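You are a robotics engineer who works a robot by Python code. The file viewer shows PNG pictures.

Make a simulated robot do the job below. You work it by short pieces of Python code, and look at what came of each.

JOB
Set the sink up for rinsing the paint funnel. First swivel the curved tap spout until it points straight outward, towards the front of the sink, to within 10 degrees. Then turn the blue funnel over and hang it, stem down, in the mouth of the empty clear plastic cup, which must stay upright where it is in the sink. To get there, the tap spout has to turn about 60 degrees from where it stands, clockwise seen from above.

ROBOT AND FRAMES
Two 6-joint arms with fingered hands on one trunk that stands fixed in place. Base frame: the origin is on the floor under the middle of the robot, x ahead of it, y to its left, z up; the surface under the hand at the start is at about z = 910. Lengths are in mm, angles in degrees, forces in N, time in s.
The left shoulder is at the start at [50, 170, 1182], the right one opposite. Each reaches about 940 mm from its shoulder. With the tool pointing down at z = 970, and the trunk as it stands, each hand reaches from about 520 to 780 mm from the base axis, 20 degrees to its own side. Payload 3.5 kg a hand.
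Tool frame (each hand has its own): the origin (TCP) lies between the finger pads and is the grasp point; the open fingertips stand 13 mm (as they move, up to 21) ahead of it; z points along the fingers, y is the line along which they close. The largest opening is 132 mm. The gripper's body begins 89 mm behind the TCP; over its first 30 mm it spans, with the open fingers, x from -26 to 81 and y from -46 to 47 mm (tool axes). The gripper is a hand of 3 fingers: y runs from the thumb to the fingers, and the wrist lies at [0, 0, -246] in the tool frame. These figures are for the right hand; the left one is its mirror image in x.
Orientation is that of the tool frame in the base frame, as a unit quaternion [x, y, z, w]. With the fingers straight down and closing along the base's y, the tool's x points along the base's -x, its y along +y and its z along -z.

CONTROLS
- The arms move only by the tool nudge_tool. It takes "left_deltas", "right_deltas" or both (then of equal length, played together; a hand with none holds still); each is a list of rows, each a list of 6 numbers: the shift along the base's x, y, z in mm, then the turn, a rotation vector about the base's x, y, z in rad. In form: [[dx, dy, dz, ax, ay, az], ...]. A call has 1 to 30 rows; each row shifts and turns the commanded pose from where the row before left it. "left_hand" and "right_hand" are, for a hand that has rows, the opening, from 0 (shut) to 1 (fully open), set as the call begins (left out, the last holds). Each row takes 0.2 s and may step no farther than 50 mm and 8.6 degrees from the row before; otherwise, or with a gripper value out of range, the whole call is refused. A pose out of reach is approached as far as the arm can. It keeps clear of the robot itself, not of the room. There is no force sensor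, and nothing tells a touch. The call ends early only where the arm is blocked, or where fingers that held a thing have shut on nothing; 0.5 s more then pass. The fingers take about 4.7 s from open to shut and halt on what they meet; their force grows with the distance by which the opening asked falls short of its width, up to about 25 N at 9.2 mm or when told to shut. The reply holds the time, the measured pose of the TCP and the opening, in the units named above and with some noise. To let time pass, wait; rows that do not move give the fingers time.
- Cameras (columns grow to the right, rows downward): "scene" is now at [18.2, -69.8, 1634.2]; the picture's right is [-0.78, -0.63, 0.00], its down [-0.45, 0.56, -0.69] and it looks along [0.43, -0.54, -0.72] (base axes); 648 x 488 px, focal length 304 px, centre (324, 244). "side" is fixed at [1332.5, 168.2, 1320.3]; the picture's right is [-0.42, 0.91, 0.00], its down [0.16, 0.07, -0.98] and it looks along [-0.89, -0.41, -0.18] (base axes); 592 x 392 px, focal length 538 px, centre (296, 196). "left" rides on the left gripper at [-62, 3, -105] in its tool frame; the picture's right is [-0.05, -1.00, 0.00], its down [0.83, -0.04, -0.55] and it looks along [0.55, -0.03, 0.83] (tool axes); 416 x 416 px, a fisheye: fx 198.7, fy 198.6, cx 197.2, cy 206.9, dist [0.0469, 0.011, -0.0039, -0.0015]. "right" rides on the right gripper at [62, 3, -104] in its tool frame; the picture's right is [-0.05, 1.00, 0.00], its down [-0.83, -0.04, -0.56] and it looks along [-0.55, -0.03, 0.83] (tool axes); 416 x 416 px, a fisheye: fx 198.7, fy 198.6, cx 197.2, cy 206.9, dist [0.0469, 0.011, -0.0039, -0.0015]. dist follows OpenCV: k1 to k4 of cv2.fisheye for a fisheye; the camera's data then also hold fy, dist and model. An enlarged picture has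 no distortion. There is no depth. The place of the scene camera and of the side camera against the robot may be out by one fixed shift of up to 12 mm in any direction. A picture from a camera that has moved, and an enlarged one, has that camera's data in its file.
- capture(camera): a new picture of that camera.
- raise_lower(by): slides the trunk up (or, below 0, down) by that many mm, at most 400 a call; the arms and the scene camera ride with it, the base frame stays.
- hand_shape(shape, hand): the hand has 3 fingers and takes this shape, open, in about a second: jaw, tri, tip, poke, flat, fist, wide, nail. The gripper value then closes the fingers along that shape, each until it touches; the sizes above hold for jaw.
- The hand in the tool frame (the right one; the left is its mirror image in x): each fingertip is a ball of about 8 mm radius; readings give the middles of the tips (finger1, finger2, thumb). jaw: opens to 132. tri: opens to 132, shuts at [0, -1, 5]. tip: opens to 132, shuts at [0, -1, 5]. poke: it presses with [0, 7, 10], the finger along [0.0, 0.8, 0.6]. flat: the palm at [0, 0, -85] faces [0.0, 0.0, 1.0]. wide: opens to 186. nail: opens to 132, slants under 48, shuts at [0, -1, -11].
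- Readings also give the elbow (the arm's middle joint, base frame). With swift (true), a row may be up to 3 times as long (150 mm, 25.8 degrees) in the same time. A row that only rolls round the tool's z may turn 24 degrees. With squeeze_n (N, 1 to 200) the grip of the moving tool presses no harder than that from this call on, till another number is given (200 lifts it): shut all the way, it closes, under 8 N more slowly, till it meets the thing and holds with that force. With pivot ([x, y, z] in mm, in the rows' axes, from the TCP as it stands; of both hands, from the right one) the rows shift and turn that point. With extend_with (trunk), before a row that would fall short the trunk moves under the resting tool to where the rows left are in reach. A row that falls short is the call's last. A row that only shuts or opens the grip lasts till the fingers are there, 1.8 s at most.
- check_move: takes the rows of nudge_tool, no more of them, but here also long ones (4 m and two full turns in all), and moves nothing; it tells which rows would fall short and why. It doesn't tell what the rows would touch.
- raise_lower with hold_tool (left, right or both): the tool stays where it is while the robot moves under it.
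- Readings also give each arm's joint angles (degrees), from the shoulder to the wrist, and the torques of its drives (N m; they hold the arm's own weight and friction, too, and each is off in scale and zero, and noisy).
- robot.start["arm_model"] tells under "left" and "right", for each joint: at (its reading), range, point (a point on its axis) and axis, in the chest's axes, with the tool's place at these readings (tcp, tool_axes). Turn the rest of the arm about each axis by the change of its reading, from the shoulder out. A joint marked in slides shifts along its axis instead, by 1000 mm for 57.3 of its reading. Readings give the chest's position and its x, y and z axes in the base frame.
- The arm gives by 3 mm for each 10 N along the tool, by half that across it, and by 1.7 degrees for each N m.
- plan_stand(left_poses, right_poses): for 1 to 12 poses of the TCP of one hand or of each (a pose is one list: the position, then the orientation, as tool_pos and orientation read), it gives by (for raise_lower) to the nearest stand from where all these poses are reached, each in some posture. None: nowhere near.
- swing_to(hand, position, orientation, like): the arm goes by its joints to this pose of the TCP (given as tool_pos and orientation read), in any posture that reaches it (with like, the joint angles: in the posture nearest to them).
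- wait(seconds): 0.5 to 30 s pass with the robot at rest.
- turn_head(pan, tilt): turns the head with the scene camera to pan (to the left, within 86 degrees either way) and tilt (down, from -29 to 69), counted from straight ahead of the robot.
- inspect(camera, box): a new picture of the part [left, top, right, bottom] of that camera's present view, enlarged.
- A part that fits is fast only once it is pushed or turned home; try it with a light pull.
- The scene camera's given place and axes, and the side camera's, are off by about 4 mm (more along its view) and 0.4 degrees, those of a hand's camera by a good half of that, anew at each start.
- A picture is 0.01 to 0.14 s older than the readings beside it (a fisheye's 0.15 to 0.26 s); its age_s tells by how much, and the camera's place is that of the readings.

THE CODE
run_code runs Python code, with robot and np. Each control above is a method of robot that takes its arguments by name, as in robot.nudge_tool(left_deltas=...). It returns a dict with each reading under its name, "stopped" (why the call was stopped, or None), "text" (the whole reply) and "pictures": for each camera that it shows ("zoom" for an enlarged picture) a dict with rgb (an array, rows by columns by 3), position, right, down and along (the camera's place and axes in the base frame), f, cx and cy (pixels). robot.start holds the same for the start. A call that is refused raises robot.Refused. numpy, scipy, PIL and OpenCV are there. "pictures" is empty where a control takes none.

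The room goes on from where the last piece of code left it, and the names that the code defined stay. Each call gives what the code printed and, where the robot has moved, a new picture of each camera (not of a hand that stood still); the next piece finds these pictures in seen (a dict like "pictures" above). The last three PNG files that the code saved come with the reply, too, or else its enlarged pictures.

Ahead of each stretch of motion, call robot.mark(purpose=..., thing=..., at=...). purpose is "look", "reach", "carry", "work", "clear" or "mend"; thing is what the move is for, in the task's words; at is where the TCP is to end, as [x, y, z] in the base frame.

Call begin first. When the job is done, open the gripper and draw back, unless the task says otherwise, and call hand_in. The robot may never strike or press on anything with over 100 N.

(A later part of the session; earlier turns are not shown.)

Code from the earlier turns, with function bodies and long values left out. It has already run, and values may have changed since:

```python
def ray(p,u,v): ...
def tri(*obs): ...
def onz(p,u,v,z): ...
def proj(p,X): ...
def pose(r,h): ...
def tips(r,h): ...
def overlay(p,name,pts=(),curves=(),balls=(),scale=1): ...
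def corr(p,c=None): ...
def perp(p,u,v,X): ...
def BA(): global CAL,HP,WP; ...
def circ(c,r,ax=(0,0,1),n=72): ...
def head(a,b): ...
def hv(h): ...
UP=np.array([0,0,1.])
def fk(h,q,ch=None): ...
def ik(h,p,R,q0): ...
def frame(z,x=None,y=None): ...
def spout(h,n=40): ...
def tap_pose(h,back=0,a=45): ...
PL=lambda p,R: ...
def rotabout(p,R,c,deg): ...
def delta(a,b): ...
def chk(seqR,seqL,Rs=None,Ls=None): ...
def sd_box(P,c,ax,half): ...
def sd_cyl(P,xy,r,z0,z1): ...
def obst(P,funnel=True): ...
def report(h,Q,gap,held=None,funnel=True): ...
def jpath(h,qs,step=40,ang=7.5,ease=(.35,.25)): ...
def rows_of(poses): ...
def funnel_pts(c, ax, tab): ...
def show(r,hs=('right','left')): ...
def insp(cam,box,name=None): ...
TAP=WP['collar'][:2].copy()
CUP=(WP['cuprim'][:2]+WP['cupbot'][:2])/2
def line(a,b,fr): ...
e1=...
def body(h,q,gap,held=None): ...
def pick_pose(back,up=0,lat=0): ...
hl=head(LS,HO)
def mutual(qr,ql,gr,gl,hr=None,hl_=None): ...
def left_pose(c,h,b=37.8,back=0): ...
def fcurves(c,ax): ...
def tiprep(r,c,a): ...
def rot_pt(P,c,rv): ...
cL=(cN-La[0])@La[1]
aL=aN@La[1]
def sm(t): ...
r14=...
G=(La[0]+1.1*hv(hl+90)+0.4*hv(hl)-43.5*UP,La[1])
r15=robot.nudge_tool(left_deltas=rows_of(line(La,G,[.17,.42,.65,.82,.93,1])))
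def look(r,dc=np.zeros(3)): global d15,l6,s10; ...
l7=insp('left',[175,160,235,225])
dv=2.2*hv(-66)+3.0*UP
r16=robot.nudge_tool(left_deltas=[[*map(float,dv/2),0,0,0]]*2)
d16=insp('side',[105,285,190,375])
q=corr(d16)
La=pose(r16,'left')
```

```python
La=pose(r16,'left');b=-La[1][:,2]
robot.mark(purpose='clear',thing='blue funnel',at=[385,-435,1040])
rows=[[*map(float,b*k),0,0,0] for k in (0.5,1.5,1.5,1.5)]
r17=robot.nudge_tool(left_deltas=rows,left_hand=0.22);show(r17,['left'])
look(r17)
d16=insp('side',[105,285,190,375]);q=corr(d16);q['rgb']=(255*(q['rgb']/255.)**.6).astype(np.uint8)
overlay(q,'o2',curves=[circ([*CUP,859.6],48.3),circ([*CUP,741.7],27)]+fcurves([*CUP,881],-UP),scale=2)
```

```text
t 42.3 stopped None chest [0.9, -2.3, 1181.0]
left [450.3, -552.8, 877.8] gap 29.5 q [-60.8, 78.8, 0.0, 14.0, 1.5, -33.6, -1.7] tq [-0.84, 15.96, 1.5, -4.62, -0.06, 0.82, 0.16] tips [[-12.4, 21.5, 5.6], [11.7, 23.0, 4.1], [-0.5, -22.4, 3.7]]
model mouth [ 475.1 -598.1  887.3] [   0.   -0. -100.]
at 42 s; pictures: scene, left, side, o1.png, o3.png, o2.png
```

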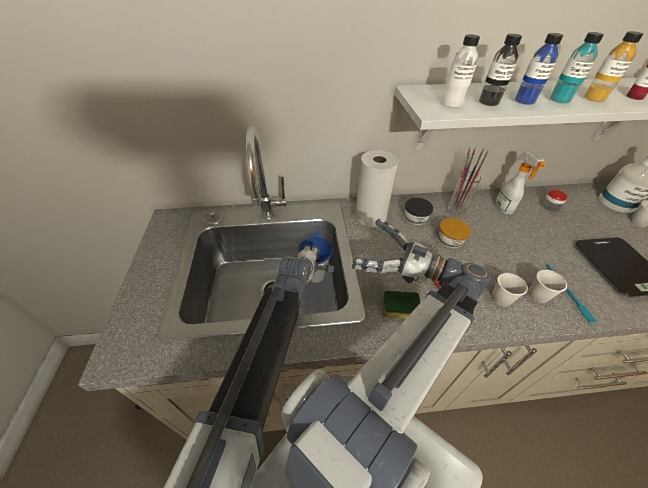

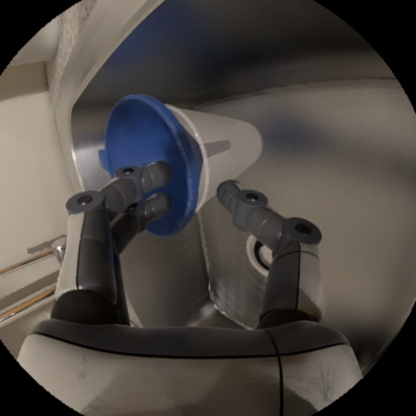

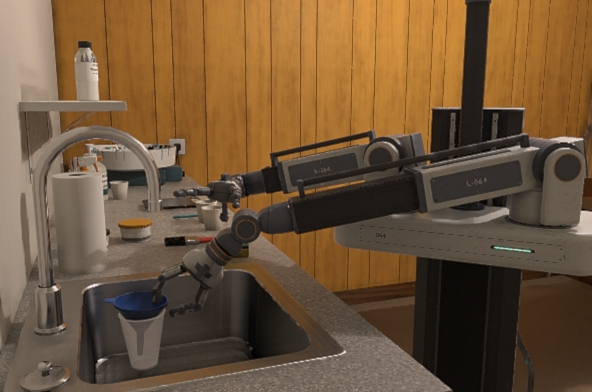

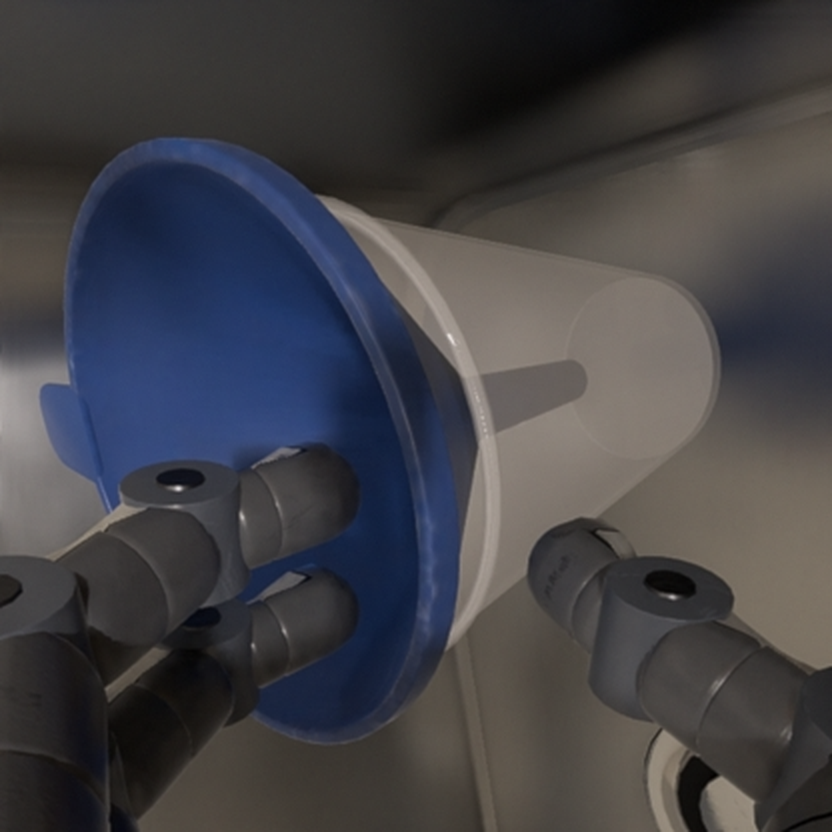

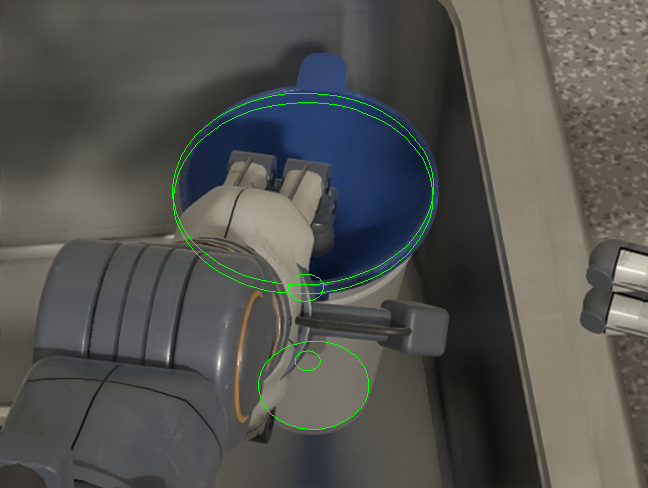

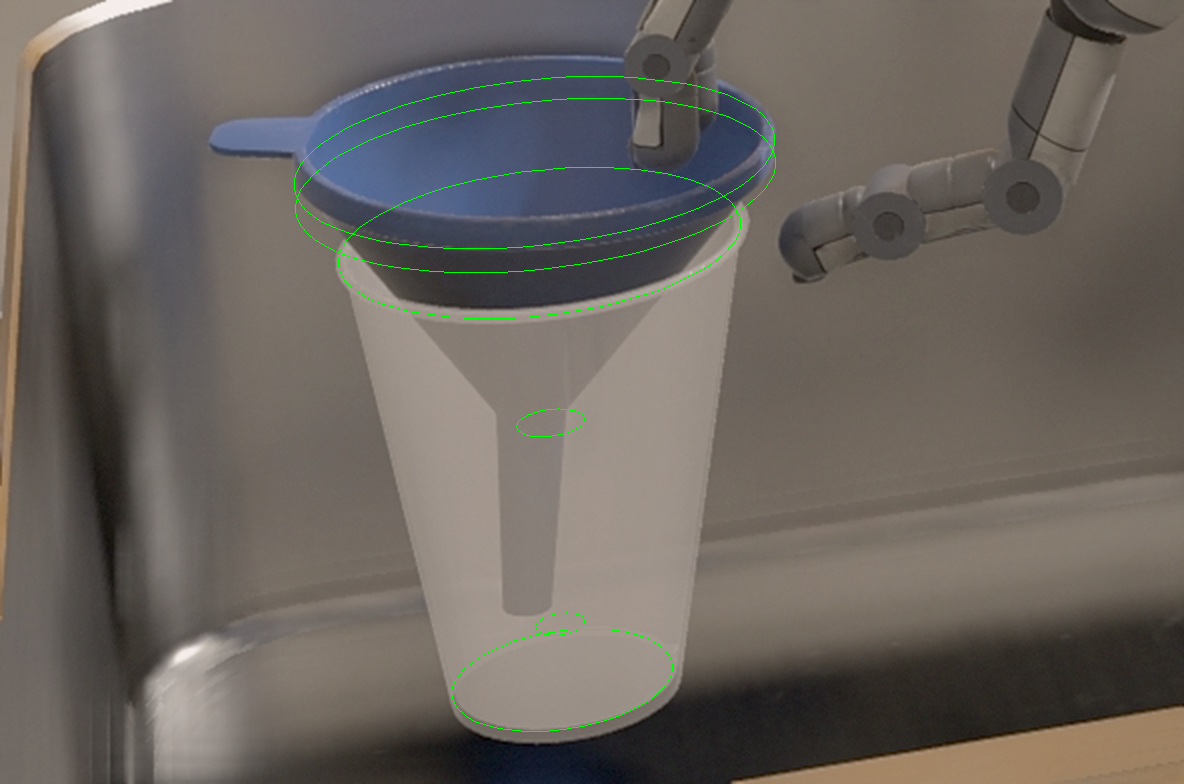

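```python
La=pose(r17,'left');G=(La[0]-135*hv(-66)+180*UP,La[1])
PLs=line(La,G,[.04,.12,.25,.42,.6,.77,.9,.97,1])
q=r17['left_joint angles'];QL=[]
for P in PLs:q=ik('left',*P,q);QL.append(q)
QL=np.array(QL);report('left',QL[2:],80,None,False);report('left',QL[-1:],132,None,False)
mu=np.array([mutual(np.array(r17['right_joint angles']),b,132,132) for b in QL]);print(mu)
c=robot.check_move(left_deltas=rows_of(PLs))['text'];print(c[:22])
if c.startswith('every') and mu.min()>25:
    robot.mark(purpose='clear',thing='blue funnel',at=G[0].tolist())
    r18=robot.nudge_tool(left_deltas=rows_of(PLs),left_hand=1.0);show(r18)
```

```text
left 7 rows; q min [-60.5  80.2   0.    5.6   1.9 -50.4  -3.2] max [-59.2  95.5   0.   12.8   2.6 -35.1  -2.2]
    {'cup': (42, 0), 'counter': (66, 0)}
left 0 rows; q min [-59.2  95.5   0.    5.6   2.6 -50.4  -3.2] max [-59.2  95.5   0.    5.6   2.6 -50.4  -3.2]
    {'counter': (86, 0)}
[62.1 61.8 60.9 58.9 54.9 51.3 58.9 62.1 63.5 64.2]
every row is in reach

t 44.5 stopped None chest [0.8, -2.1, 1181.0]
right [265.7, -566.7, 1084.0] gap 131.0 q [93.2, 76.5, 0.0, 2.3, 88.9, -105.1, 162.7] tq [-0.37, 8.64, 0.14, -5.28, 0.91, -0.15, 0.04] tips [[11.8, 74.6, 5.3], [-11.3, 74.4, 5.2], [0.0, -75.7, 4.3]]
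left [397.0, -431.4, 1057.6] gap 131.6 q [-59.4, 95.7, 0.0, 5.8, 2.3, -50.5, -2.9] tq [-0.91, 12.83, 1.17, 2.19, -0.09, 0.92, 0.18] tips [[-11.9, 73.4, 5.6], [12.2, 74.1, 4.3], [0.3, -74.3, 3.7]]
at 45 s; pictures: scene, left, side
```

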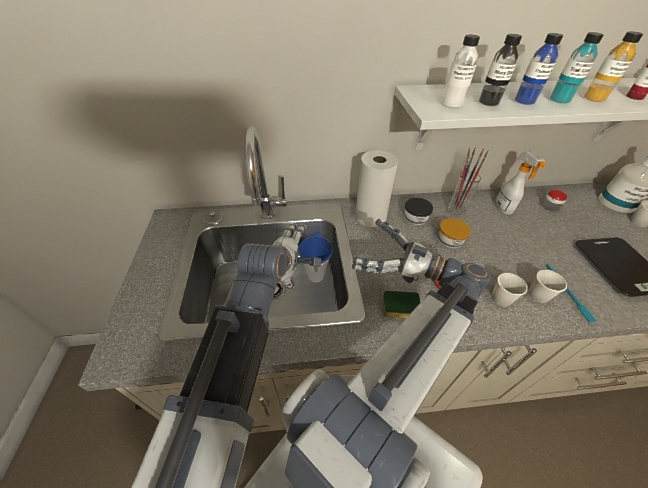

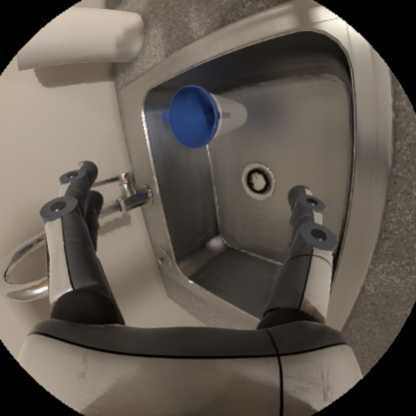

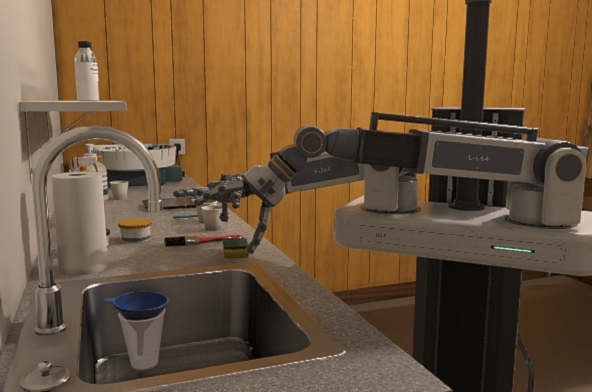

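```python
f1=insp('scene',[285,225,350,290]);f2=insp('side',[105,285,190,375]);f3=insp('scene',[210,115,320,225])
cv=[circ([*CUP,859.6],48.3),circ([*CUP,741.7],27)]
overlay(corr(f1),'o1',curves=cv+fcurves([*CUP,886],-UP),scale=2);overlay(corr(f2),'o2',curves=cv,scale=2);overlay(corr(f3),'o3',curves=[spout(135.2)],scale=1)
X,e=tri((corr(f3),287.5,390),(corr(e1),320,290));print(X,e,'spout heading',head(TAP,X))
```

```text
[ 569.  -474.1 1114.1] [1.3, 1.3] spout heading 134.90629757617978
at 45 s; pictures: o1.png, o2.png, o3.png
```

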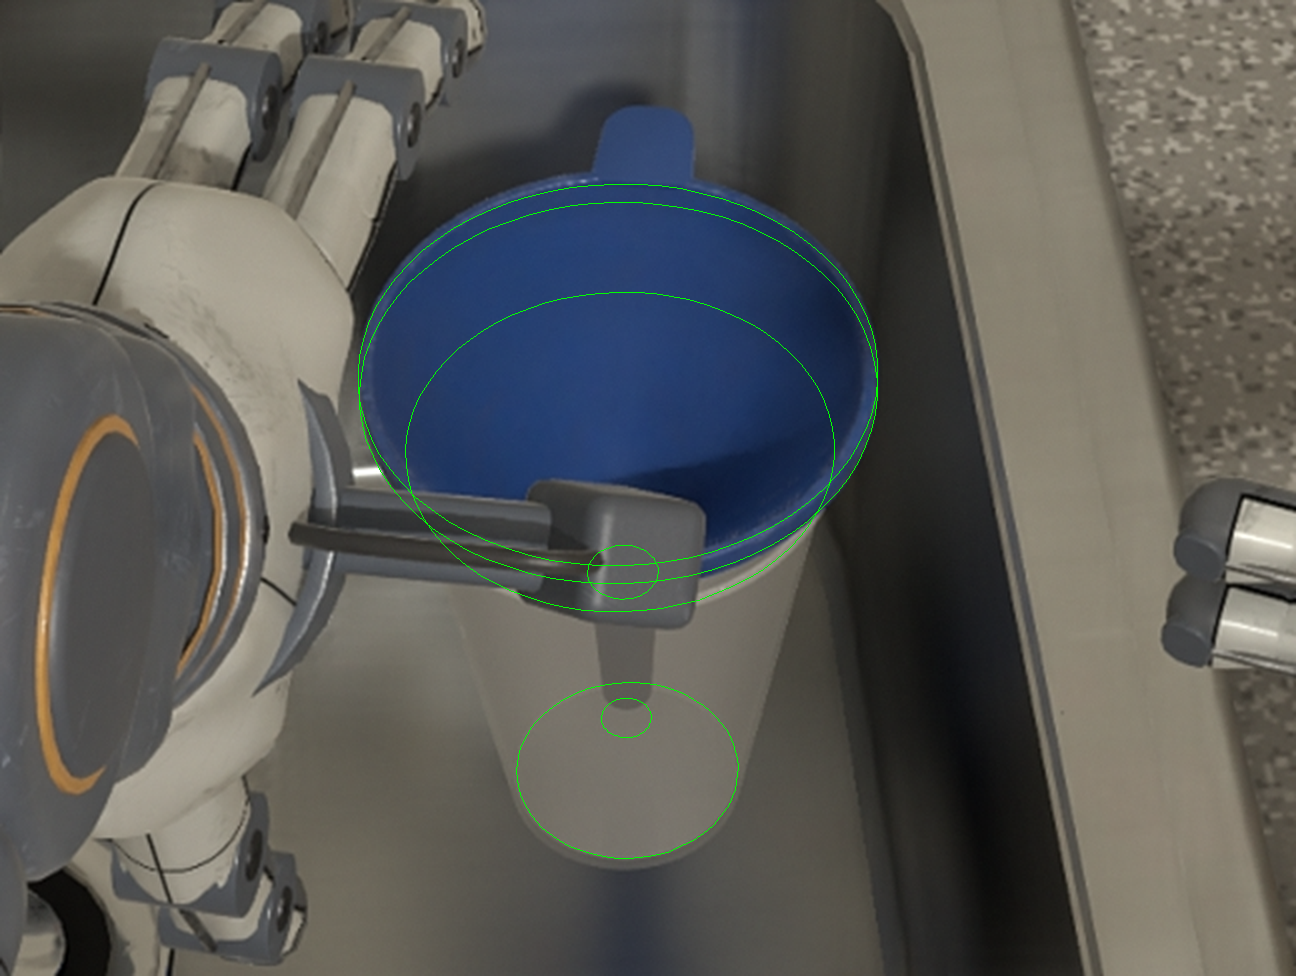

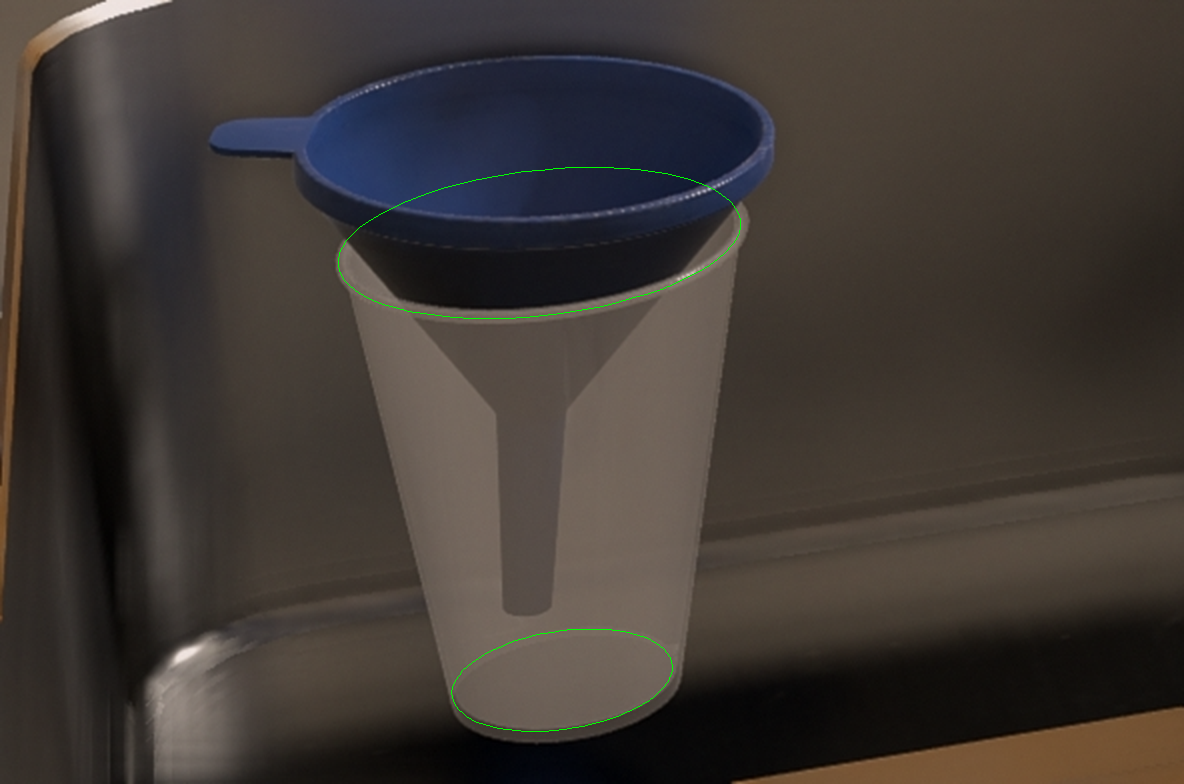

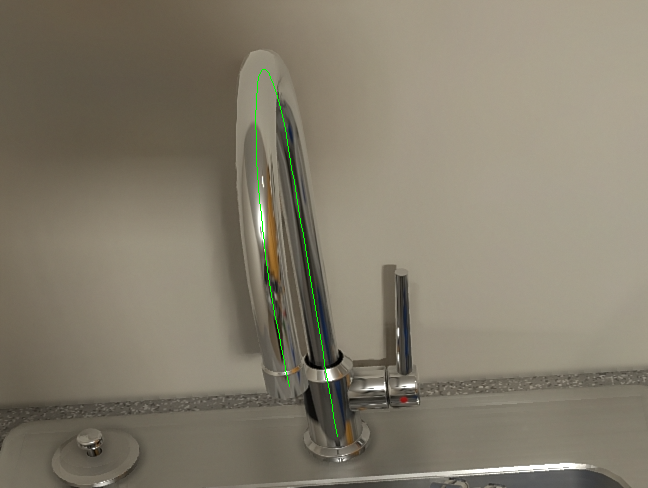

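Request:
hand_in()

```text
Handed in.
```

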